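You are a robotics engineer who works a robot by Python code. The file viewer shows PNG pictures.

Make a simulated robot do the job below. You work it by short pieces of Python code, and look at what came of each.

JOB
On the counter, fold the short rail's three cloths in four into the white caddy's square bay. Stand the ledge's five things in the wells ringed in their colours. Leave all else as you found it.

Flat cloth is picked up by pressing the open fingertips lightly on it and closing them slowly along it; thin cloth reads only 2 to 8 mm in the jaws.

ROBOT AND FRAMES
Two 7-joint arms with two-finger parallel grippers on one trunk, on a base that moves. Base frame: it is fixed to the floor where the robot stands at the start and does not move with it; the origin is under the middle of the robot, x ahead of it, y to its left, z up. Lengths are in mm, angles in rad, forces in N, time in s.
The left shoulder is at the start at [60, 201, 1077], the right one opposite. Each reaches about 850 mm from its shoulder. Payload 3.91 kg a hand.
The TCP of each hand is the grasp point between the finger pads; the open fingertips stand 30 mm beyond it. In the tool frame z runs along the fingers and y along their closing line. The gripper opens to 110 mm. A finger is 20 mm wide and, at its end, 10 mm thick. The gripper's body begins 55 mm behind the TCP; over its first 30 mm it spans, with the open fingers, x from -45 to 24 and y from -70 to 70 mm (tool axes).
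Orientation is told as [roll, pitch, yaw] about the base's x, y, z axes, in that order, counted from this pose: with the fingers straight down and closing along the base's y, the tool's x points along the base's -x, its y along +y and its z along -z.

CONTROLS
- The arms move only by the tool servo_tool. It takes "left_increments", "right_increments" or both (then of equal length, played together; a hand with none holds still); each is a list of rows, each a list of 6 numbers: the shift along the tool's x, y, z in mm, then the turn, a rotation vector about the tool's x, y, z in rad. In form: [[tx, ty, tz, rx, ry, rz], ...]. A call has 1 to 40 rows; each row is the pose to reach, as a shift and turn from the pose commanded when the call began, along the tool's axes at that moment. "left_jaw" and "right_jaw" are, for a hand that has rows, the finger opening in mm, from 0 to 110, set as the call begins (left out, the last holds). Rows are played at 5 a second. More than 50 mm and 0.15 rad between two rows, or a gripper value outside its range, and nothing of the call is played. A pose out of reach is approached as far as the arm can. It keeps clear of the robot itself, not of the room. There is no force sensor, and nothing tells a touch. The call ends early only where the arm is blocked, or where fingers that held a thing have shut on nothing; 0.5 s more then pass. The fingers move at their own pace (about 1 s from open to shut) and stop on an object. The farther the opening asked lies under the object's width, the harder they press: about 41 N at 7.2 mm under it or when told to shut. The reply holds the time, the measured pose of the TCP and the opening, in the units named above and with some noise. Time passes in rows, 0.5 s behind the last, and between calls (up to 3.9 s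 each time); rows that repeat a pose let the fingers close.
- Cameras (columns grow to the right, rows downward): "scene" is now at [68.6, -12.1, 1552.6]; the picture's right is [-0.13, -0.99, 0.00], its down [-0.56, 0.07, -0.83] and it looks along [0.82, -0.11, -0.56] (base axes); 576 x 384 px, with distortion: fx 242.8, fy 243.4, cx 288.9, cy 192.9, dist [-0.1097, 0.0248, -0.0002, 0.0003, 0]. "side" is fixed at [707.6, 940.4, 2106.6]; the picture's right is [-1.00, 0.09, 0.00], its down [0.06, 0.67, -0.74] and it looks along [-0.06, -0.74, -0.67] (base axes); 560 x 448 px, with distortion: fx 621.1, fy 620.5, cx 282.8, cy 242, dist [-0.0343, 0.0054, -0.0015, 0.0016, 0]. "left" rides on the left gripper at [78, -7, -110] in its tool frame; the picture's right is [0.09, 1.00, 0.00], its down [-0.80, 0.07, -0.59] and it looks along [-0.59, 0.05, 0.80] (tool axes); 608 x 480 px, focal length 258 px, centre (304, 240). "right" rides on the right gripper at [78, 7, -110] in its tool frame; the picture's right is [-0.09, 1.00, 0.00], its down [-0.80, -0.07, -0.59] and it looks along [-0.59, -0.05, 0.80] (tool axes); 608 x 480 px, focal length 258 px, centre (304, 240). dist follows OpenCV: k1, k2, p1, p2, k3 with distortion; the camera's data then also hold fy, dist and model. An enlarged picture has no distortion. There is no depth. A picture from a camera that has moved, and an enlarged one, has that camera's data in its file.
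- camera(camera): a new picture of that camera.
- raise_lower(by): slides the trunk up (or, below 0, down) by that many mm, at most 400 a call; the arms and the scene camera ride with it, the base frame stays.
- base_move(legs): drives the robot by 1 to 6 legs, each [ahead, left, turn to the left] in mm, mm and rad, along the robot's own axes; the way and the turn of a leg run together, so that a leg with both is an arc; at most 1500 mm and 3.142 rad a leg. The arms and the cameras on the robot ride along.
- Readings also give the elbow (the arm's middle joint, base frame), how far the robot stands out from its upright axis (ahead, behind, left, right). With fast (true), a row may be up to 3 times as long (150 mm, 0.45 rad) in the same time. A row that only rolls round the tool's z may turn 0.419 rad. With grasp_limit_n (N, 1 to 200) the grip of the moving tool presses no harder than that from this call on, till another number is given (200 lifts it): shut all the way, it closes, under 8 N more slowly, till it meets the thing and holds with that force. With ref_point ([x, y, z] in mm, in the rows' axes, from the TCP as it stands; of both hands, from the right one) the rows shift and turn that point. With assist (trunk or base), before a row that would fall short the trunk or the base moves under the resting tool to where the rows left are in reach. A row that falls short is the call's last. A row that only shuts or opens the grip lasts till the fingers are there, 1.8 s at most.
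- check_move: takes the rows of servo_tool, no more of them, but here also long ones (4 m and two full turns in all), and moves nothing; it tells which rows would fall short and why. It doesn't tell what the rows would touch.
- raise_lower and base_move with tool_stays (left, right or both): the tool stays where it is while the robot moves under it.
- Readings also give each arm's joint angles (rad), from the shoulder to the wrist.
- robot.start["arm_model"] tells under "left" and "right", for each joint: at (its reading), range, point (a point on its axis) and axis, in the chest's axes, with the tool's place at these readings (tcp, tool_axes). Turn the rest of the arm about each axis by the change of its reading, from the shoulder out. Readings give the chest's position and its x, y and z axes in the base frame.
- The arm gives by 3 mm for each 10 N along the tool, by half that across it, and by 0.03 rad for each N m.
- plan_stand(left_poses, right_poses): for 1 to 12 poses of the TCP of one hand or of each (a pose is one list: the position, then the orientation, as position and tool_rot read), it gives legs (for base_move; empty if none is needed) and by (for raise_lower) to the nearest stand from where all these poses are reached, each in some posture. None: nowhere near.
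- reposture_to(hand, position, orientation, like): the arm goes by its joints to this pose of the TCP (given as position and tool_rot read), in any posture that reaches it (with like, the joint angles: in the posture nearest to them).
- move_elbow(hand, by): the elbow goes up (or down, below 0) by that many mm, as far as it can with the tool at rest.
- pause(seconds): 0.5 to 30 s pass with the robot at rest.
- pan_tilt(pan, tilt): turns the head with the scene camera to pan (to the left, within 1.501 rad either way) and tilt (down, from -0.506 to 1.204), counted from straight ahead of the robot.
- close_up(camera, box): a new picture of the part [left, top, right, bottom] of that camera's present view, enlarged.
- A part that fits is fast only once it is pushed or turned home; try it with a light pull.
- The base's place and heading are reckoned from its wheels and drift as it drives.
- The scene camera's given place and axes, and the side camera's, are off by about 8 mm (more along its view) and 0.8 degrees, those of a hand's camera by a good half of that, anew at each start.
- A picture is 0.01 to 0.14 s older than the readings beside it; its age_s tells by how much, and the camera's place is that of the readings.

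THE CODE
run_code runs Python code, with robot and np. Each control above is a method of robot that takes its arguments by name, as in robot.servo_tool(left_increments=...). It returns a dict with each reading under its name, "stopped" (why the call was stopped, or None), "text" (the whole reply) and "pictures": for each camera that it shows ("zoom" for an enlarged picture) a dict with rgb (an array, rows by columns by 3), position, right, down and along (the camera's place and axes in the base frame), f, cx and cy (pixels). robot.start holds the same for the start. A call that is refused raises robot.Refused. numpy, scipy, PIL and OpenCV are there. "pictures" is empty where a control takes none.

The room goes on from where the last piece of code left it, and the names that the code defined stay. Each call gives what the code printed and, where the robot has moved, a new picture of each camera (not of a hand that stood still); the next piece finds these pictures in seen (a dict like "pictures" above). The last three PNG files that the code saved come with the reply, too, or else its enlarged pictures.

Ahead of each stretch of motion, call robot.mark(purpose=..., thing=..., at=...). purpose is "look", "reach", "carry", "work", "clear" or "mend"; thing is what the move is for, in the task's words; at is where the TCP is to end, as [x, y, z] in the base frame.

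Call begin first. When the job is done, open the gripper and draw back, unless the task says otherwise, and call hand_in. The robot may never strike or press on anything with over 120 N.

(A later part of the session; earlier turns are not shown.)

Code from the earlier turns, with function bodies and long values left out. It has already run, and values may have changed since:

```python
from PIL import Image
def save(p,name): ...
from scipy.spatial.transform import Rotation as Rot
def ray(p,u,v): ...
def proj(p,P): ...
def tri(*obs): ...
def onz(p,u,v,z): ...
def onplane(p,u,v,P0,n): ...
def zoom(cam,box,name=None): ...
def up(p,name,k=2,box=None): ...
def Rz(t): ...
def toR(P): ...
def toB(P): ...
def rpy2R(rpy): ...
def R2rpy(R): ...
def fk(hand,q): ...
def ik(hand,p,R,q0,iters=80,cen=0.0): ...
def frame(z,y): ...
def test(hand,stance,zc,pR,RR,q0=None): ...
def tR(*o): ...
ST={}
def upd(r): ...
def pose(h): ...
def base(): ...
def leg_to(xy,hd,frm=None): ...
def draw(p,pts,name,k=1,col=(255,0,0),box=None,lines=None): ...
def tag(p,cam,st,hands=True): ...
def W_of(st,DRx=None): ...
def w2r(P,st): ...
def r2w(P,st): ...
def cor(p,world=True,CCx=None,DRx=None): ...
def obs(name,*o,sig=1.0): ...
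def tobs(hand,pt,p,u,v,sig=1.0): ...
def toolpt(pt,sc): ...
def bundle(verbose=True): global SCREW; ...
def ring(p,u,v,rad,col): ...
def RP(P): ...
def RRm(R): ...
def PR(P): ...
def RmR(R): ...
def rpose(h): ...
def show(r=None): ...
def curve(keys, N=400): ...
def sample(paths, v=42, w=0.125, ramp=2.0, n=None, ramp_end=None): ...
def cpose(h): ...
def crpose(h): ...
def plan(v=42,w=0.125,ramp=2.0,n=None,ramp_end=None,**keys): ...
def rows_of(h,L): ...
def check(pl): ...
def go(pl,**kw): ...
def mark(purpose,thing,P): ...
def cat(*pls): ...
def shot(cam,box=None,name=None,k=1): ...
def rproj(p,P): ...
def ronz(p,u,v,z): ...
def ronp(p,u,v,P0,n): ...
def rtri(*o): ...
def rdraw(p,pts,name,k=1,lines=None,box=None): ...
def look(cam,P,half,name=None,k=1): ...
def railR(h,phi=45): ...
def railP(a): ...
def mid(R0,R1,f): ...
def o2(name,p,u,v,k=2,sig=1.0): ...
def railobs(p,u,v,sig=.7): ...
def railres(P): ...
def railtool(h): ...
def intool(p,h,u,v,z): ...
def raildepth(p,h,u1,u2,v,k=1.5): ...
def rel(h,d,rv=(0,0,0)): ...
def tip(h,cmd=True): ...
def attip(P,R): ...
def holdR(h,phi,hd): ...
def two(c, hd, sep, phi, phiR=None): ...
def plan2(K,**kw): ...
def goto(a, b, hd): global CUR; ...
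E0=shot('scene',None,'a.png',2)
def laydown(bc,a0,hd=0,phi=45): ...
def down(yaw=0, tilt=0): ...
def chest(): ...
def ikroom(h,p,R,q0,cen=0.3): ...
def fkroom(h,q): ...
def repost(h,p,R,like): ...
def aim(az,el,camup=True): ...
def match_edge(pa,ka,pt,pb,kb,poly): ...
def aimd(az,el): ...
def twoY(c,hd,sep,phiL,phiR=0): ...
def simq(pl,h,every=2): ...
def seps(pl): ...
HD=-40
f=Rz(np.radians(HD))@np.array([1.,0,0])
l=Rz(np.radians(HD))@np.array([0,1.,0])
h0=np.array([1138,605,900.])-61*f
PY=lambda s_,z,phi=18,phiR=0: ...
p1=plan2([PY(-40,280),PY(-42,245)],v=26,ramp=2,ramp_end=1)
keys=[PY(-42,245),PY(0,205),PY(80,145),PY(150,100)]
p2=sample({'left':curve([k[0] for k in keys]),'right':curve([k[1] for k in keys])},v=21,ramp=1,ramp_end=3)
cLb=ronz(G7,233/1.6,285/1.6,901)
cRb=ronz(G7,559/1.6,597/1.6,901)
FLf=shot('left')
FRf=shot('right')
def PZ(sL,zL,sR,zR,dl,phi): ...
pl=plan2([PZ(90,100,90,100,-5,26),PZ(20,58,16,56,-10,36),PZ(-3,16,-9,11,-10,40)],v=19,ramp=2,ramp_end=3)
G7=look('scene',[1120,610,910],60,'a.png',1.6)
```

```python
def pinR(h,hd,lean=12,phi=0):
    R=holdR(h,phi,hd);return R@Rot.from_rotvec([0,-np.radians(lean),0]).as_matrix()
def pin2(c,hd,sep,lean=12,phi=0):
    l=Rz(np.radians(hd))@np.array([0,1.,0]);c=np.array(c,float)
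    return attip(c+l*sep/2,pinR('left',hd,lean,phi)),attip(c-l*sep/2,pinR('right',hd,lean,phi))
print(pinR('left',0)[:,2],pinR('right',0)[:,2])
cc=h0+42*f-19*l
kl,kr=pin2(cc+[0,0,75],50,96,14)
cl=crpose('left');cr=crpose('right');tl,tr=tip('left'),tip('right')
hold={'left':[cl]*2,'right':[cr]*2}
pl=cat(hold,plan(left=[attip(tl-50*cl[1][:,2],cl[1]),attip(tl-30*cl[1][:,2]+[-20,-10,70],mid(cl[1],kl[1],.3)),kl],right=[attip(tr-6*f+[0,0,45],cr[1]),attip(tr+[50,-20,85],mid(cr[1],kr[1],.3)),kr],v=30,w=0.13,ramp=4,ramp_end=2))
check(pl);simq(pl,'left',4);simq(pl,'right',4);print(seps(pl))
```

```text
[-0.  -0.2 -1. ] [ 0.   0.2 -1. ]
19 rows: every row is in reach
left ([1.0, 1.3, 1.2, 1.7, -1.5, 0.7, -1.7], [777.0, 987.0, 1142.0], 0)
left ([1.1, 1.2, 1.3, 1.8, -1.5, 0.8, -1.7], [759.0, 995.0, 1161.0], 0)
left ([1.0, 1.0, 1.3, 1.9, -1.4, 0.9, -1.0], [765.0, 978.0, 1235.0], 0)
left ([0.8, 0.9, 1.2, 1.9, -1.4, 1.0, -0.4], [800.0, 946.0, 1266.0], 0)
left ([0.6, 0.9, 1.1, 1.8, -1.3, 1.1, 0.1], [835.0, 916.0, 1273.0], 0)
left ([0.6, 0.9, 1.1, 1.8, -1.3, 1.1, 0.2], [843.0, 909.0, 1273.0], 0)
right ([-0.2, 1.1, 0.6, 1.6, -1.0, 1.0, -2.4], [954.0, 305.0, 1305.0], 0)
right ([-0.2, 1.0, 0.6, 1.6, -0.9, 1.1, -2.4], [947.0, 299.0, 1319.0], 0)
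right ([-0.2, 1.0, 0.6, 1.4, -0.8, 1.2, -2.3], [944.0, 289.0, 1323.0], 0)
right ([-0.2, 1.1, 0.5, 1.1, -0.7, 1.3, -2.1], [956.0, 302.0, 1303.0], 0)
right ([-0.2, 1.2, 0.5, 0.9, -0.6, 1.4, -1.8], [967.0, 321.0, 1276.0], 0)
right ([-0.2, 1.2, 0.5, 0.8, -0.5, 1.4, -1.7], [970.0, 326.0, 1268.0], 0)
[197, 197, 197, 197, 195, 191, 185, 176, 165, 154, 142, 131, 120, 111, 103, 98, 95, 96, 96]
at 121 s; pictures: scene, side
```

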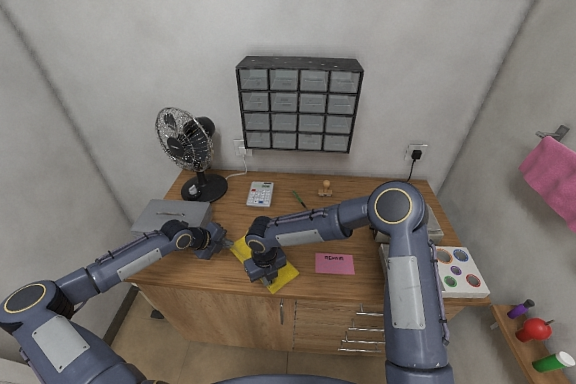

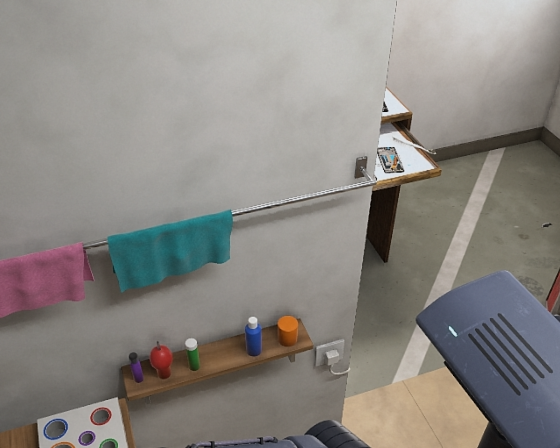

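```python
pl=cat(hold,plan(left=[attip(tl-50*cl[1][:,2],cl[1]),attip(tl-30*cl[1][:,2]+[-25,-15,85],mid(cl[1],kl[1],.4))],right=[attip(tr-6*f+[0,0,55],cr[1]),attip(tr+[95,-65,100],mid(cr[1],kr[1],.5))],v=30,w=0.13,ramp=4,ramp_end=2))
check(pl)
mark('clear','yellow cloth',pl['right'][-1][0])
r=go(pl,left_jaw=20,right_jaw=20);show()
G7=look('scene',[1110,605,905],55,'a.png',1.8)
```

```text
11 rows: every row is in reach
left err tool [0.5 0.1 0.4] rot [0.002, 0.002, -0.002]
right err tool [ 0.2  0.1 -0.1] rot [0.0, -0.005, -0.0]
left room [1093.2  719.2 1049.5] z [0.44, -0.25, -0.86] y [0.89, 0.01, 0.45] w 20.1 q [0.95, 0.88, 1.33, 1.85, -1.31, 0.93, -0.89] elb [ 761.  965. 1268.]
right room [1113.4  500.4 1040.8] z [-0.12, 0.05, -0.99] y [-0.04, -1.0, -0.04] w 20.1 q [-0.09, 0.98, 0.56, 1.23, -0.68, 1.36, -2.26] elb [ 942.  259. 1324.]
base [587.6 479.7] 4.13 chest 1138.6 t 128.1 out [650.0, 290.0, 560.0, 320.0]
at 128 s; pictures: scene, right, left, side, a.png
```

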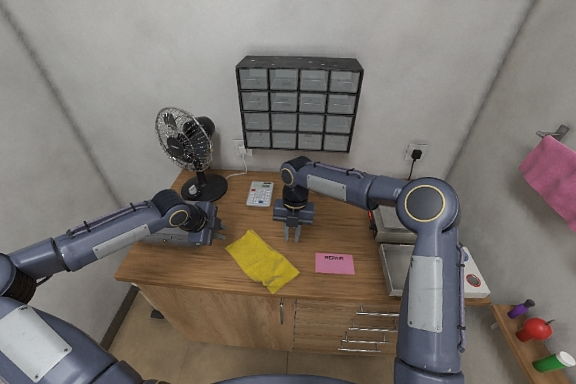

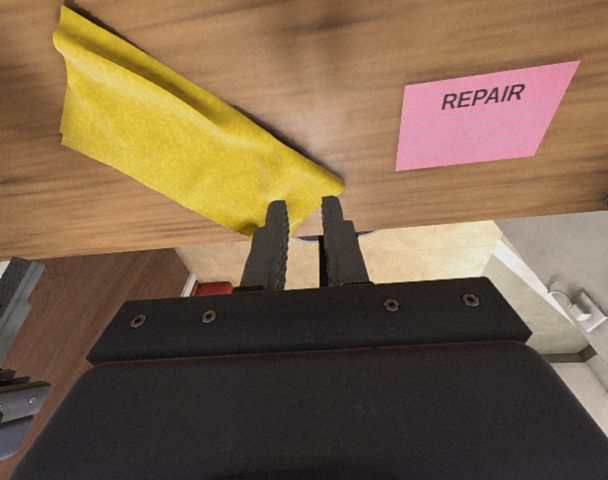

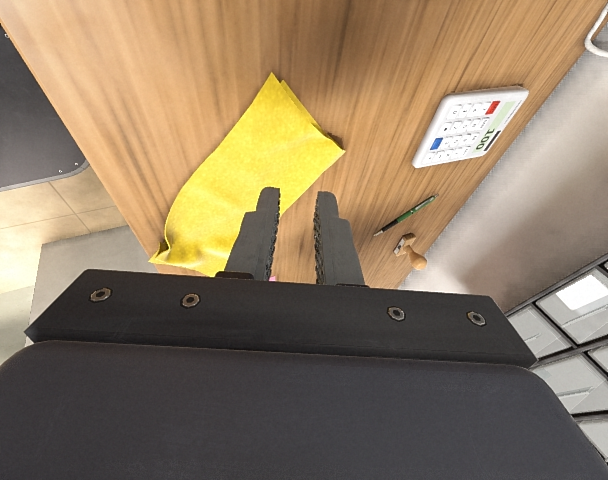

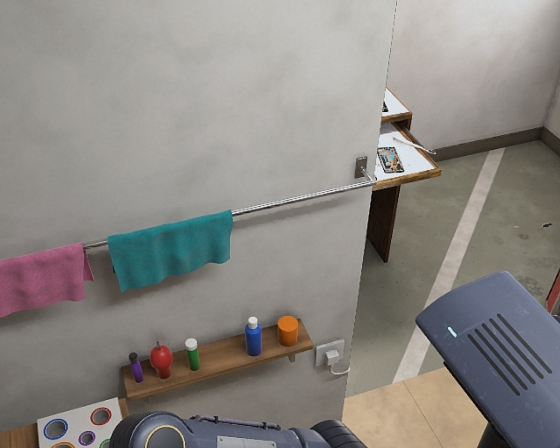

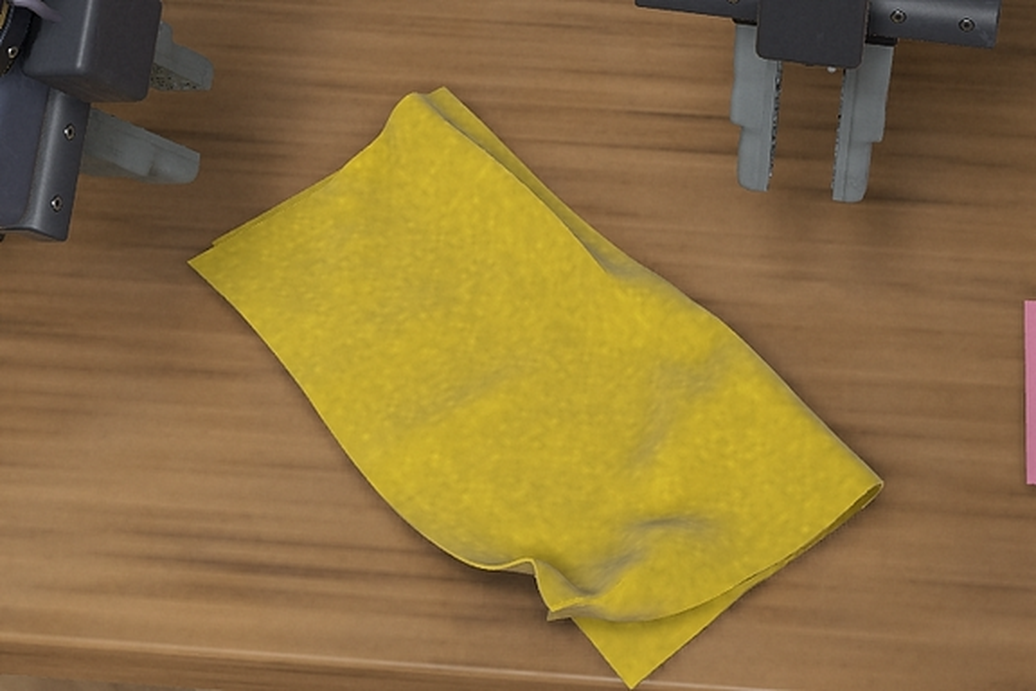

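```python
K1=shot('scene',[140,95,260,215],'a.png',1.6);K2=shot('scene',[170,170,230,210],'b.png',1.3)
up(E0,'c.png',6,box=(140,95,260,215))
print(K1.keys())
```

```text
dict_keys(['position', 'right', 'down', 'along', 'f', 'cx', 'cy', 'age_s', 'rgb', 'cam', 'st', 'hands'])
at 128 s; pictures: a.png, b.png, c.png
```

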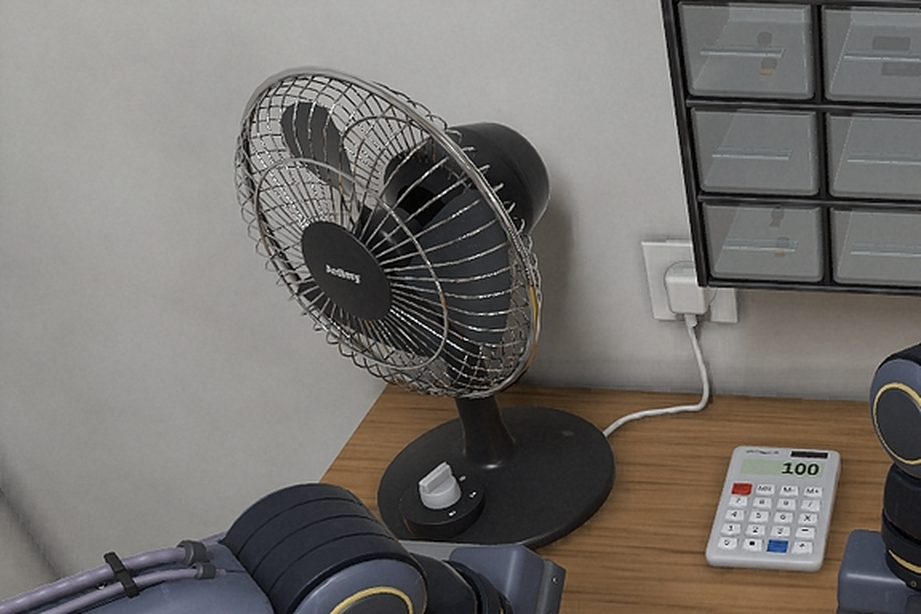

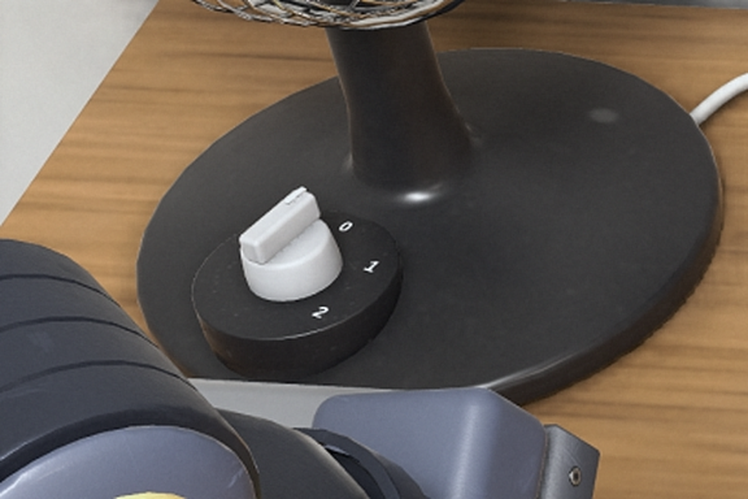

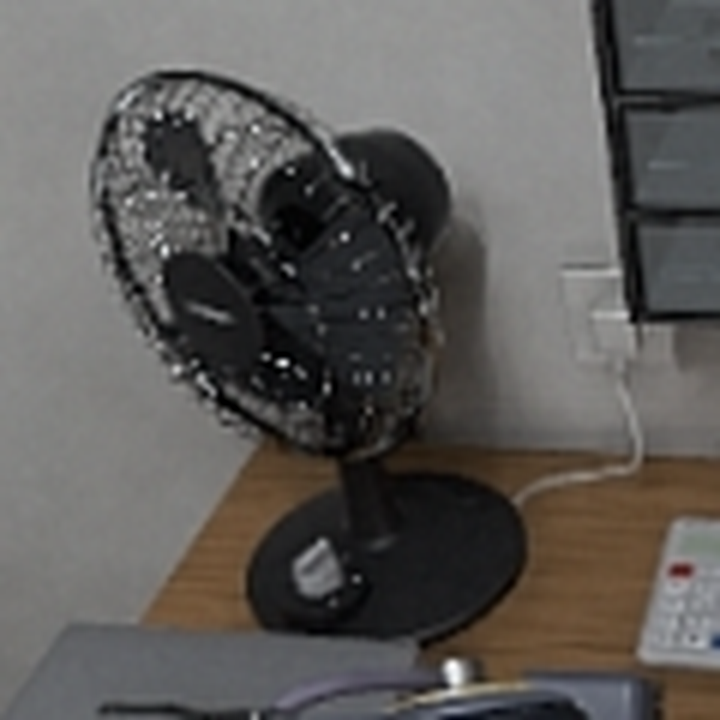

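```python
def sl(P): return np.array([(P-h0)@f,(P-h0)@l]).round(1)
for n,(u,v,z) in dict(bLhem=(212,245,901),tLhem=(188,262,903),Lfold=(445,87,902),Rfold=(884,484,904),bRhem=(632,689,901),tRhem=(547,619,912),midfold=(660,283,905),tmidhem=(370,487,903)).items():
    P=ronz(G7,u/1.8,v/1.8,z);print(n,P,sl(P))
```

```text
bLhem [1144.1  731.5  901. ] [-15.6 100.8]
tLhem [1134.3  737.7  903. ] [-27.2  99.3]
Lfold [1228.3  656.7  902. ] [96.9 97.6]
Rfold [1061.1  469.5  904. ] [  89.1 -153.2]
bRhem [982.9 548.5 901. ] [ -21.5 -143. ]
tRhem [998.8 578.2 912. ] [ -28.4 -110. ]
midfold [1137.5  557.1  905. ] [ 91.4 -37. ]
tmidhem [1046.5  648.5  903. ] [-37.  -25.5]
at 128 s; pictures: none, as the robot has not moved
```

```python
cc=h0+37*f-24.5*l
for lean in(8,10,12,14,17):
    kl,kr=pin2(cc+[0,0,3],47,77,lean)
    ul,ur=pin2(cc+[0,0,45],47,80,lean)
    pl=plan(left=[ul,kl],right=[ur,kr],v=28,w=0.12,ramp=2,ramp_end=4);print(lean,end=' ');check(pl)
simq(pl,'left',5);simq(pl,'right',5)
```

```text
8 12 rows: every row is in reach
10 12 rows: every row is in reach
12 12 rows: every row is in reach
14 12 rows: every row is in reach
17 12 rows: every row is in reach
left ([0.9, 0.9, 1.3, 1.9, -1.3, 0.9, -0.9], [766.0, 964.0, 1267.0], 0)
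left ([0.7, 0.9, 1.1, 1.9, -1.4, 0.9, -0.2], [813.0, 935.0, 1271.0], 0)
left ([0.6, 1.0, 1.0, 1.8, -1.4, 0.9, 0.2], [856.0, 913.0, 1241.0], 0)
left ([0.6, 1.1, 1.0, 1.8, -1.4, 0.9, 0.2], [857.0, 913.0, 1239.0], 0)
right ([-0.1, 1.0, 0.6, 1.2, -0.7, 1.4, -2.2], [944.0, 262.0, 1322.0], 0)
right ([-0.1, 1.1, 0.5, 1.1, -0.6, 1.3, -1.9], [965.0, 294.0, 1286.0], 0)
right ([-0.2, 1.3, 0.5, 1.0, -0.5, 1.2, -1.7], [980.0, 318.0, 1242.0], 0)
right ([-0.2, 1.3, 0.5, 1.0, -0.5, 1.2, -1.7], [981.0, 319.0, 1240.0], 0)
at 128 s; pictures: scene, side
```

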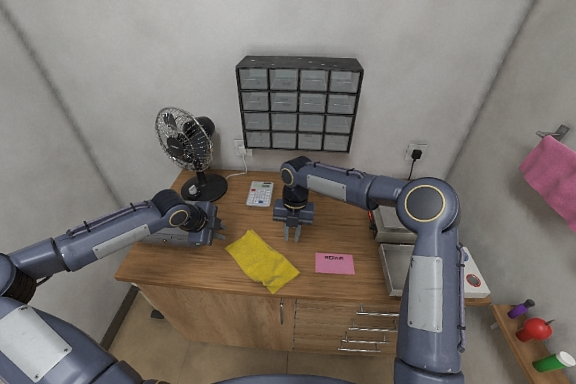

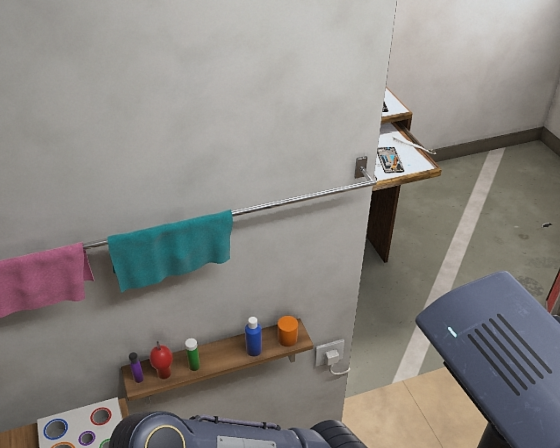

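```python
LEAN=13
ul,ur=pin2(cc+[0,0,32],47,80,LEAN);vl,vr=pin2(cc+[0,0,75],47,100,LEAN)
pl=plan(left=[vl,ul],right=[vr,ur],v=28,w=0.12,ramp=2,ramp_end=3)
mark('reach','ends of the halved yellow cloth\'s middle line',ur[0])
r=go(pl,left_jaw=37,right_jaw=37);show()
H1=shot('left',[174,70,434,275],'a.png',1.4);H2=shot('right',[174,70,434,275],'b.png',1.4)
```

```text
left err tool [-0.2  0.2  0.4] rot [0.004, 0.002, 0.0]
right err tool [-0.5  0.1 -0.2] rot [0.0, -0.0, 0.0]
left room [1070.   633.5  960.9] z [0.16, -0.16, -0.97] y [0.68, 0.73, -0.0] w 36.9 q [0.56, 1.0, 1.0, 1.8, -1.31, 1.04, 0.2] elb [ 856.  902. 1257.]
right room [1137.7  570.   961.5] z [-0.16, 0.15, -0.97] y [-0.68, -0.73, 0.0] w 37.2 q [-0.2, 1.23, 0.43, 1.0, -0.55, 1.24, -1.64] elb [ 969.  321. 1267.]
base [587.6 479.7] 4.13 chest 1138.9 t 130.8 out [650.0, 290.0, 480.0, 290.0]
at 131 s; pictures: scene, right, left, side, a.png, b.png
```

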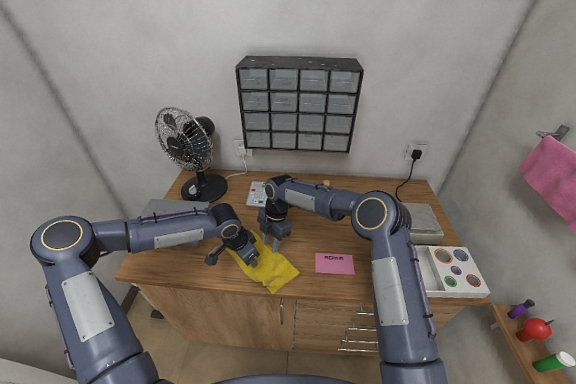

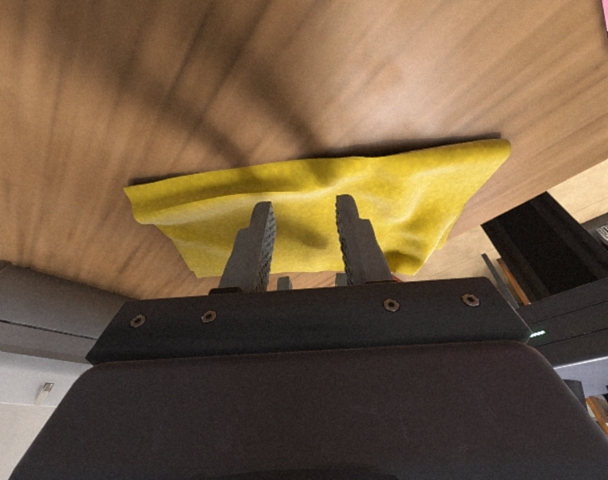

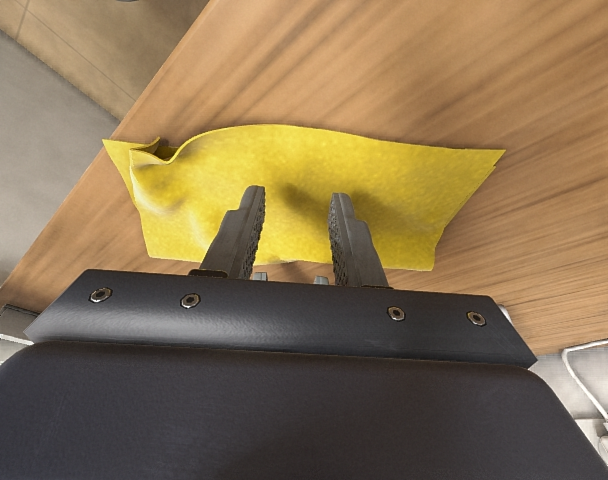

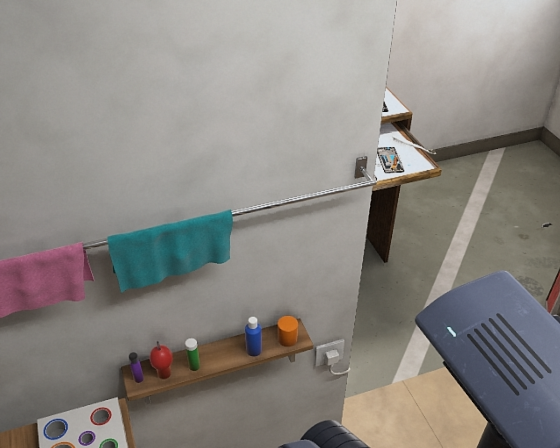

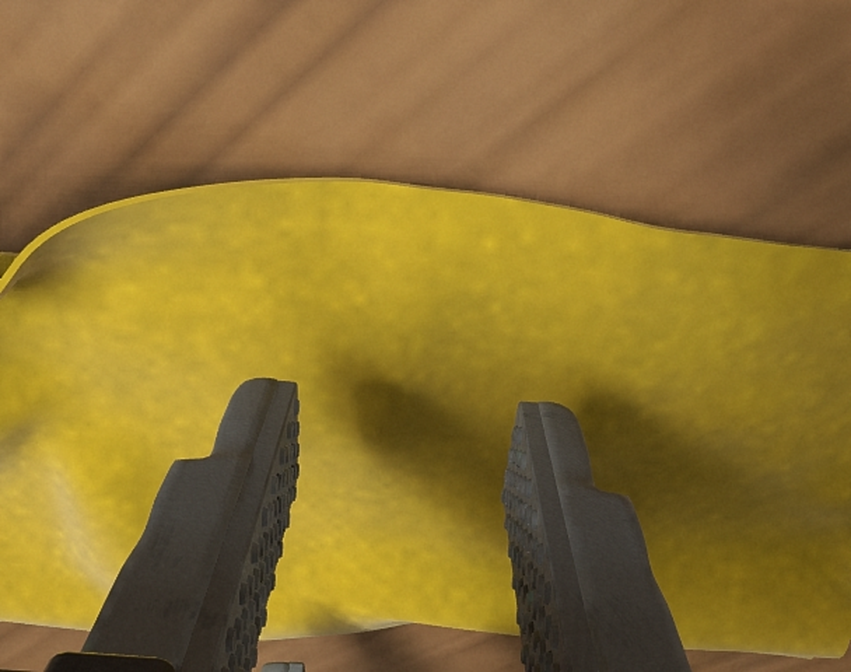

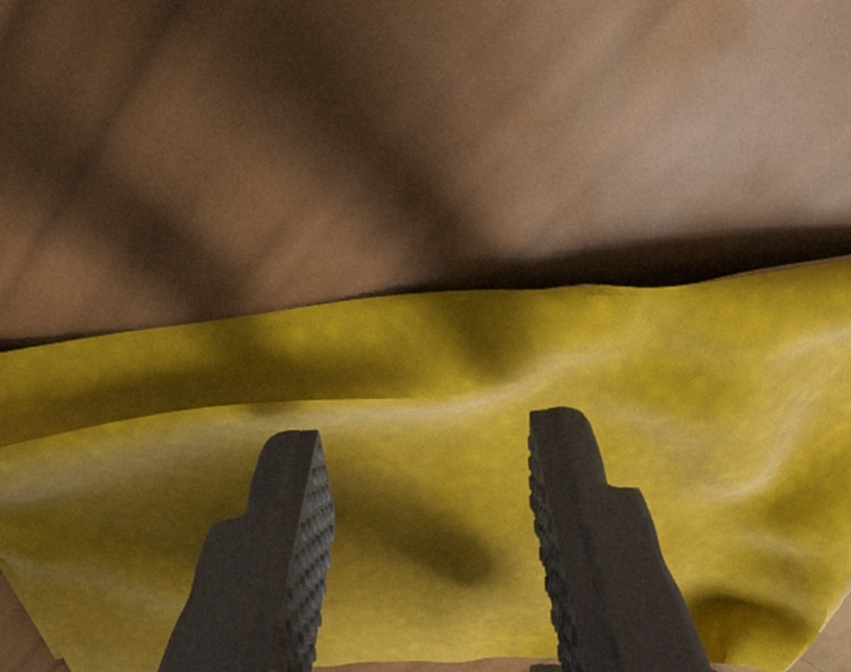

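```python
for n,(u,v,z) in dict(edgeA=(290,310,902),edgeB=(560,287,904),crestA=(290,402,909),crestA2=(290,402,913),crestB=(540,368,909),edgeM=(420,294,903)).items(): print(n,sl(ronz(H2,u/1.4,v/1.4,z)))
FLf=shot('left');FRf=shot('right')
for n,(u,v,z) in dict(bR=(103,139,901),bL=(503,160,901),tL=(505,150,903),tmid=(300,126,903),foldL=(432,270,902),foldR=(148,260,902)).items(): print(n,sl(ronz(FLf,u,v,z)))
for n,(u,v,z) in dict(foldL=(124,187,902),foldR=(509,141,904)).items(): print(n,sl(ronz(FRf,u,v,z)))
print(sl(tip('left')),sl(tip('right')))
```

```text
edgeA [95.1 -2.2]
edgeB [ 93. -55.]
crestA [78.2  1.8]
crestA2 [81.2  0.7]
crestB [ 78.4 -50. ]
edgeM [ 95.1 -28.2]
bR [ -20.8 -141.7]
bL [-18.9 102.1]
tL [-26.6  97.6]
tmid [-35.3 -22.9]
foldL [ 99.4 106.5]
foldR [ 103.1 -166.8]
foldL [93.1 96.1]
foldR [  88.5 -154.2]
[ -2.9 -22.4] [ 76.9 -26.6]
at 131 s; pictures: none, as the robot has not moved
```

```python
cc=h0+39*f-24.5*l
kl,kr=pin2(cc+[0,0,1.8],46.5,80,LEAN)
pl=plan(left=[kl],right=[kr],v=14,ramp=1,ramp_end=3)
mark('reach','ends of the halved yellow cloth\'s middle line',kr[0])
r=go(pl);print(tip('left',False),tip('right',False))
H1=shot('left',[204,110,404,268],'a.png',1.2);H2=shot('right',[204,110,404,268],'b.png',1.2)
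```

```text
left err tool [-0.1  0.2 -2.6] rot [0.002, 0.002, 0.001]
right err tool [-0.4  0.1 -1.4] rot [0.0, -0.0, 0.0]
[1076.1  628.4  904.4] [1134.3  572.8  903.3]
at 132 s; pictures: scene, right, left, side, a.png, b.png
```

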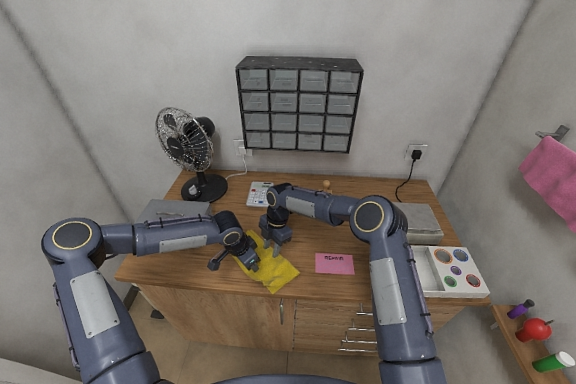

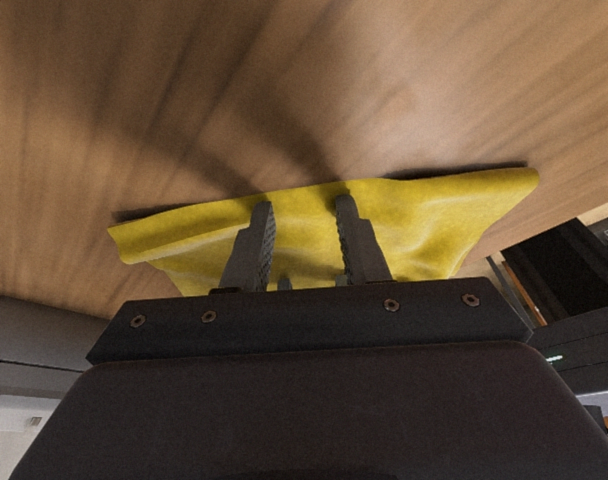

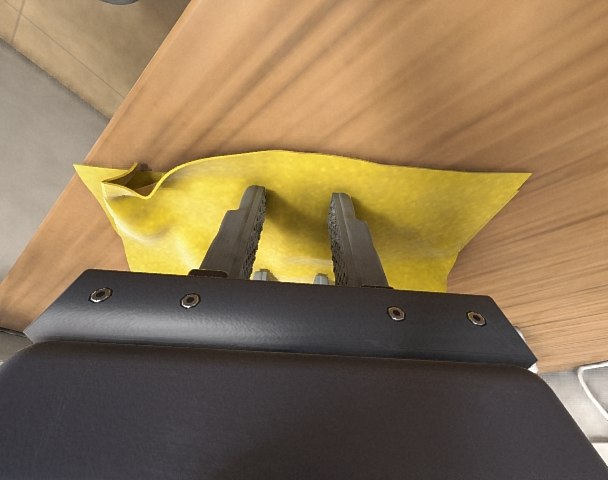

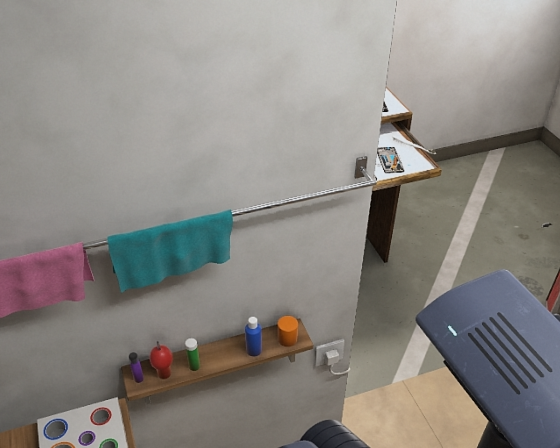

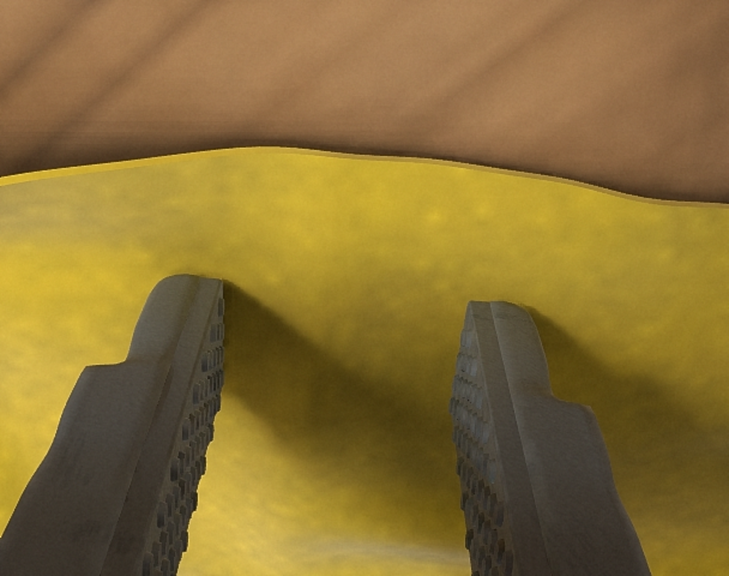

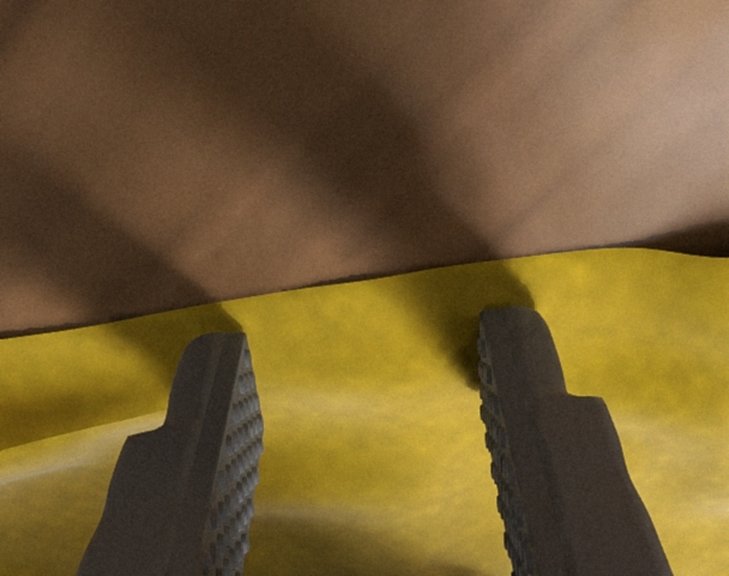

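```python
def shift(h,d):
    p,R=crpose(h);return p+np.array(d,float),R
mark('work','yellow cloth, second fold',kr[0])
r=go({'left':[shift('left',[0,0,0.3])],'right':[shift('right',[0,0,-0.8])]},left_jaw=0,right_jaw=0,grasp_limit_n=7.5);print(ST['left_width'],ST['right_width'])
H1=shot('left',[204,110,404,268],'a.png',1.2);H2=shot('right',[204,110,404,268],'b.png',1.2)
```

```text
left err tool [-0.8 -0.5 -2.2] rot [0.001, -0.003, 0.004]
right err tool [-0.2 -0.2 -2.3] rot [-0.003, -0.0, 0.005]
6.9 8.7
at 135 s; pictures: scene, right, left, side, a.png, b.png
```

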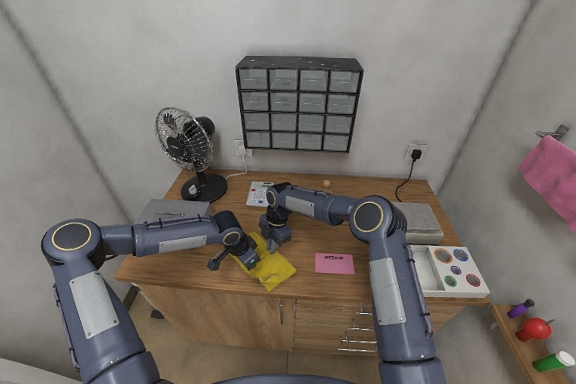

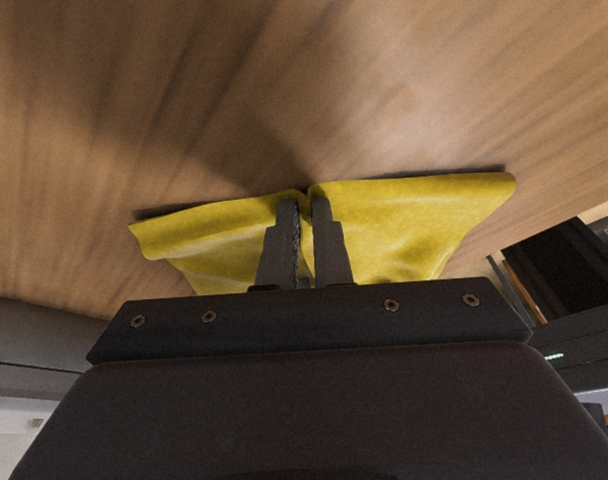

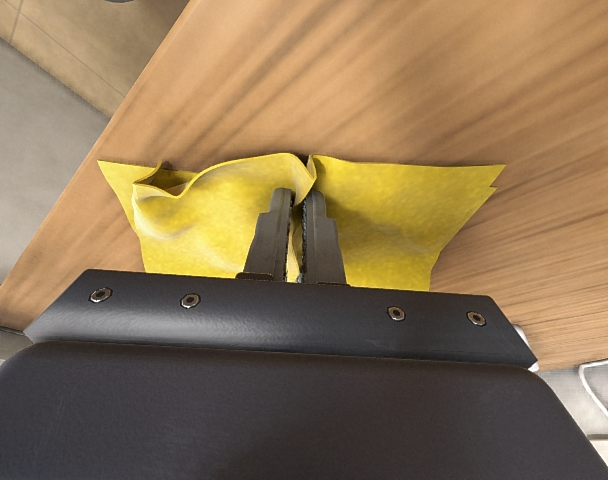

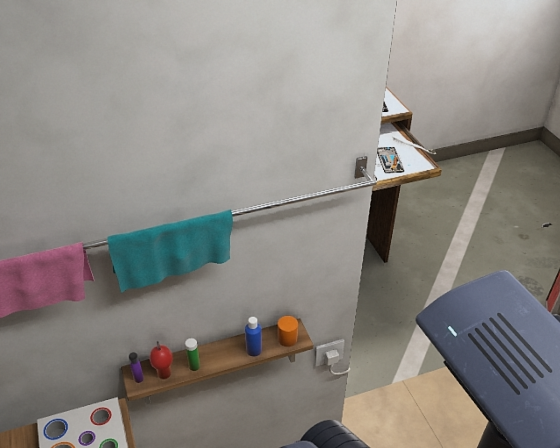

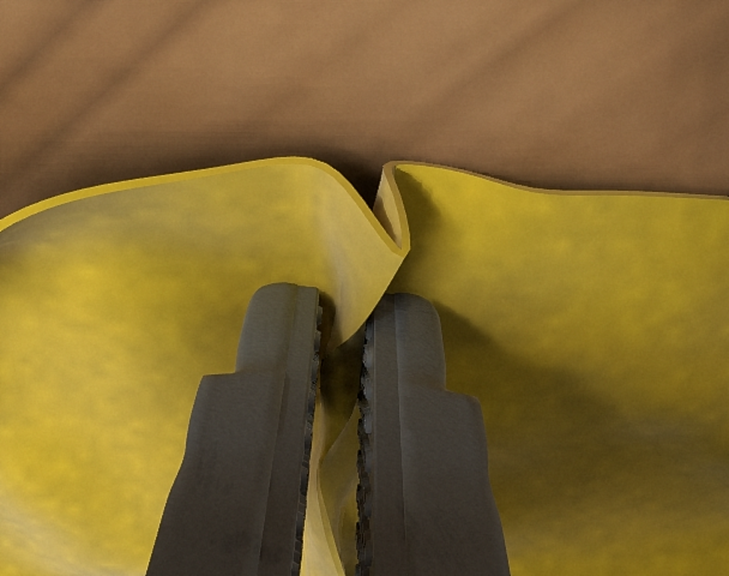

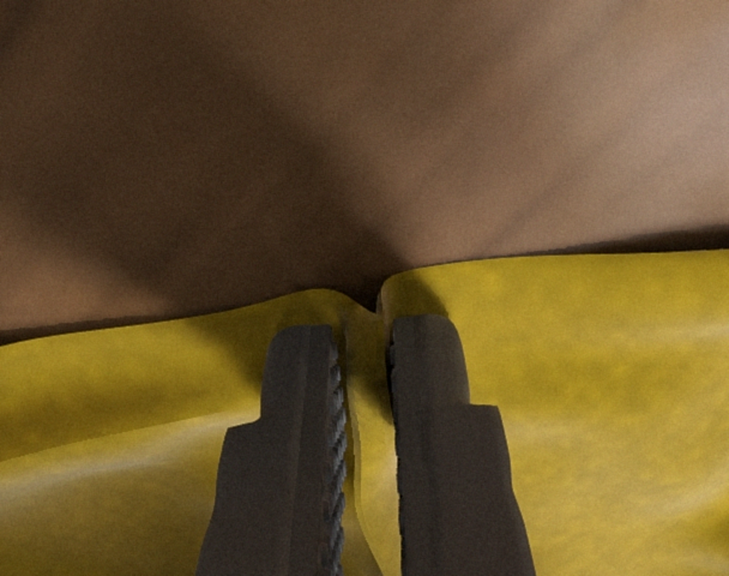

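```python
pl=plan(left=[shift('left',[0,0,45])],right=[shift('right',[0,0,45])],v=14,ramp=3,ramp_end=1.5)
mark('work','yellow cloth, second fold',pl['right'][-1][0])
r=go(pl,grasp_limit_n=15);print(ST['left_width'],ST['right_width'])
H1=shot('left',[154,90,454,290],'a.png',1.5);H2=shot('right',[154,90,454,290],'b.png',1.5)
```

```text
left err tool [ 0.1  0.1 -0. ] rot [0.0, -0.002, 0.002]
right err tool [ 0.  -0.3 -0.4] rot [-0.004, 0.004, -0.002]
6.6 3.3
at 137 s; pictures: scene, right, left, side, a.png, b.png
```

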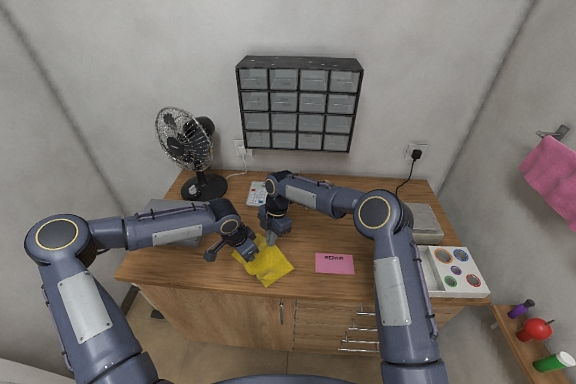

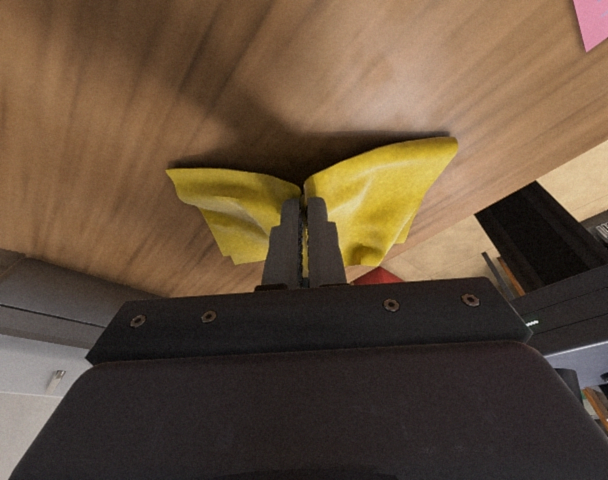

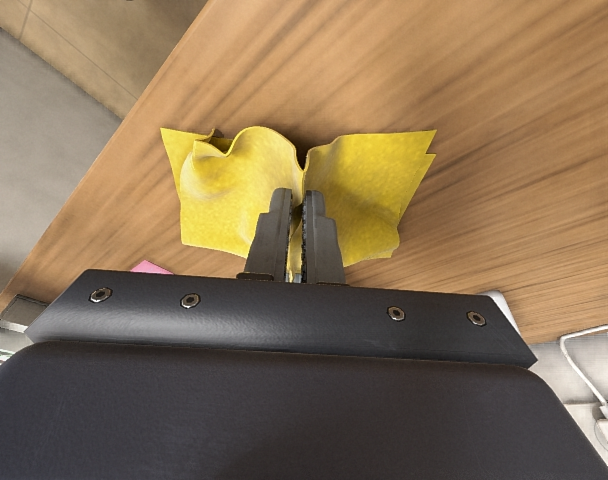

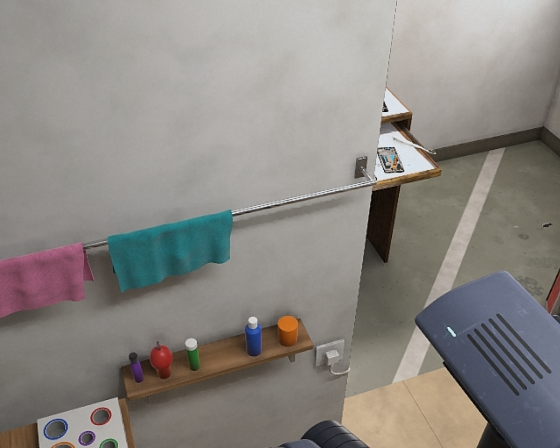

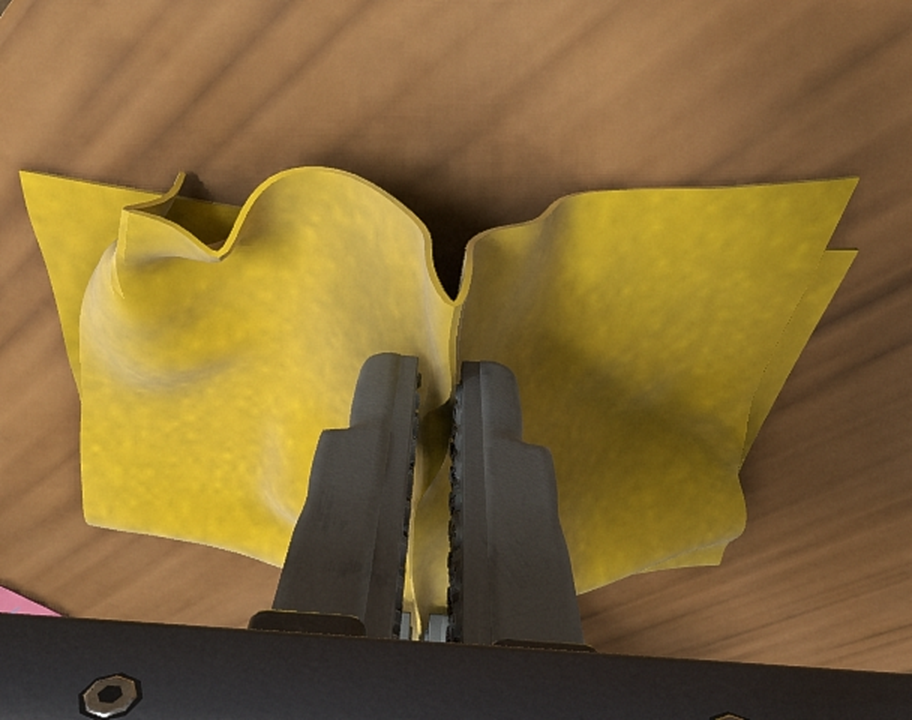

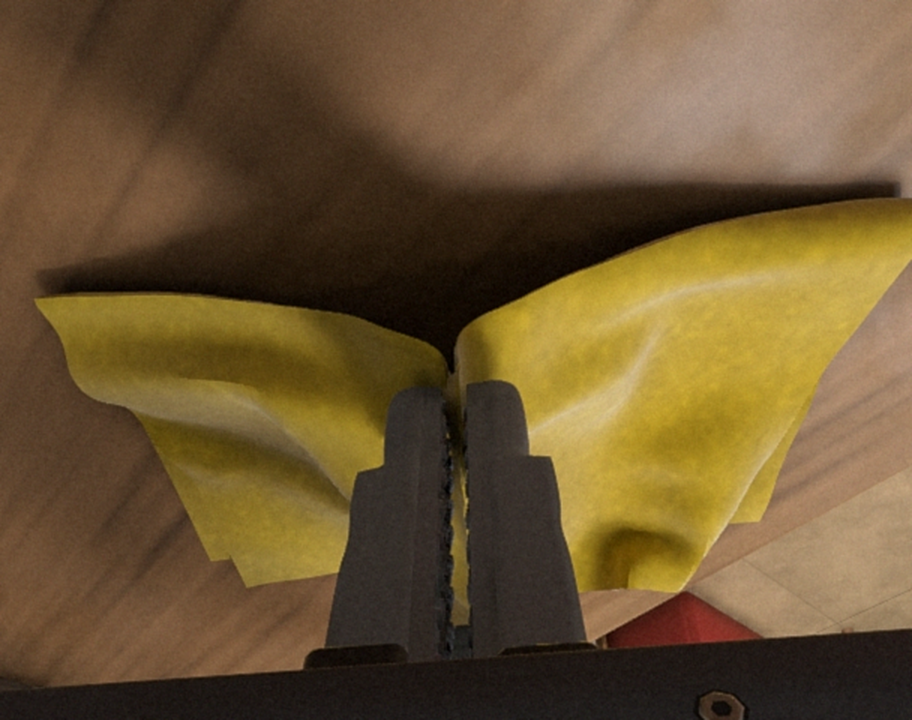

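```python
for n,(u,v,z) in dict(bR=(20,172,901),bL=(858,250,901),tL=(858,178,903),gap=(455,295,901),bRedge=(165,193,901)).items(): print(n,sl(ronz(H1,u/1.5,v/1.5,z)))
H3=shot('left',[264,130,344,193],'a.png',1.5)
im=np.asarray(H3['rgb']).astype(float);Image.fromarray((255*(im/255)**0.45).astype(np.uint8)).resize((912,720)).save('a.png')
G7=look('scene',[1095,610,915],40,'b.png',1.6)
```

```text
bR [ -20.5 -112.1]
bL [-9.3 69.1]
tL [-26.5  61.4]
gap [  6.  -19.8]
bRedge [-16.9 -82.5]
at 137 s; pictures: a.png, b.png
```

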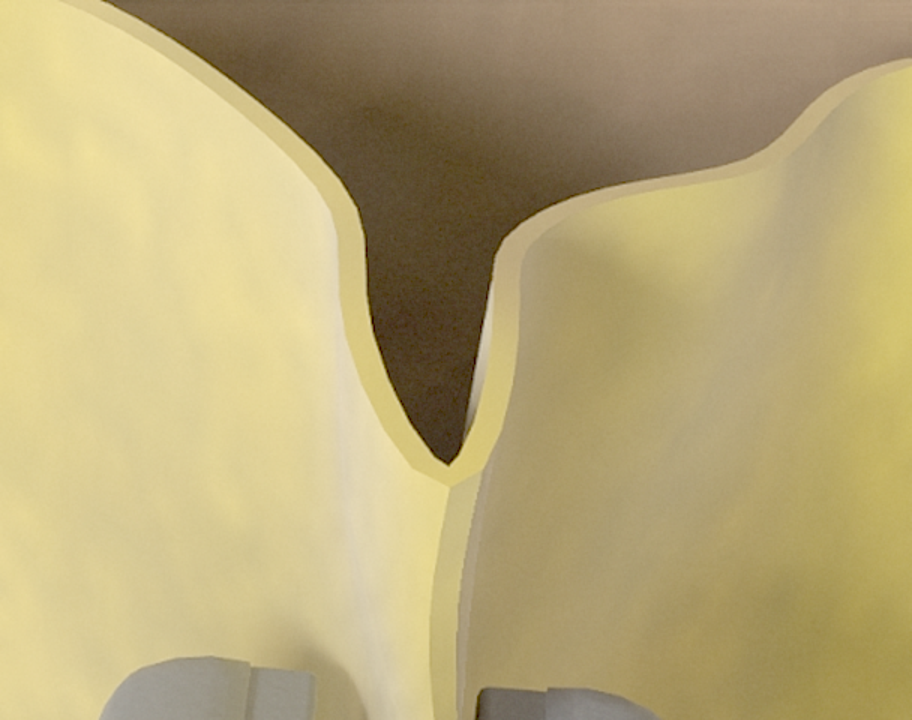

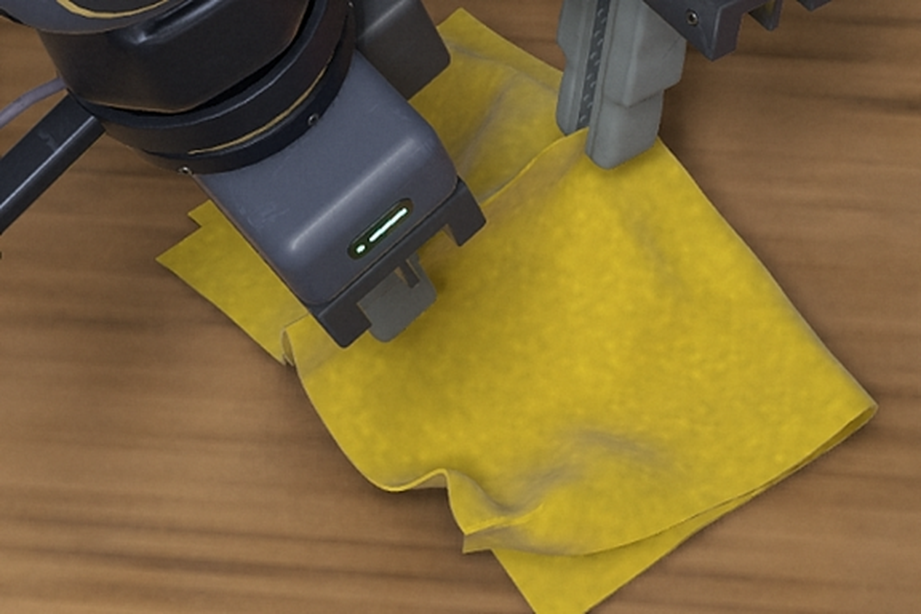

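```python
SP=81
K=[pin2(cc+[0,0,115],46.5,SP,LEAN),pin2([1100,560,1055],30,SP,LEAN,4),pin2([1085,500,1075],4,SP,LEAN,8)]
pl=plan2(K,v=22,w=0.1,ramp=2,ramp_end=3);check(pl)
mark('work','yellow cloth, second fold',pl['right'][-1][0])
r=go(pl);show()
H1=shot('left',[184,70,424,260],'a.png',1.3);H2=shot('right',[184,70,424,260],'b.png',1.3);G7=look('scene',[1085,500,1020],40,'c.png',1.6)
```

```text
13 rows: every row is in reach
left err tool [-0.9 -0.5 -0. ] rot [-0.001, -0.003, 0.002]
right err tool [ 0.2  0.4 -0.8] rot [0.002, 0.003, -0.001]
left room [1077.2  546.  1104.1] z [0.15, -0.22, -0.96] y [0.99, 0.07, 0.14] w 6.6 q [0.35, 0.96, 1.27, 1.6, -1.13, 1.35, -0.5] elb [ 879.  855. 1288.]
right room [1083.8  452.2 1104.6] z [0.12, 0.23, -0.97] y [-0.99, -0.07, -0.14] w 3.3 q [-0.08, 0.55, 0.37, 1.62, -0.44, 0.96, -0.96] elb [ 841.  207. 1414.]
base [587.6 479.7] 4.13 chest 1139.0 t 139.8 out [540.0, 290.0, 430.0, 360.0]
at 141 s; pictures: scene, right, left, side, a.png, b.png, c.png
```

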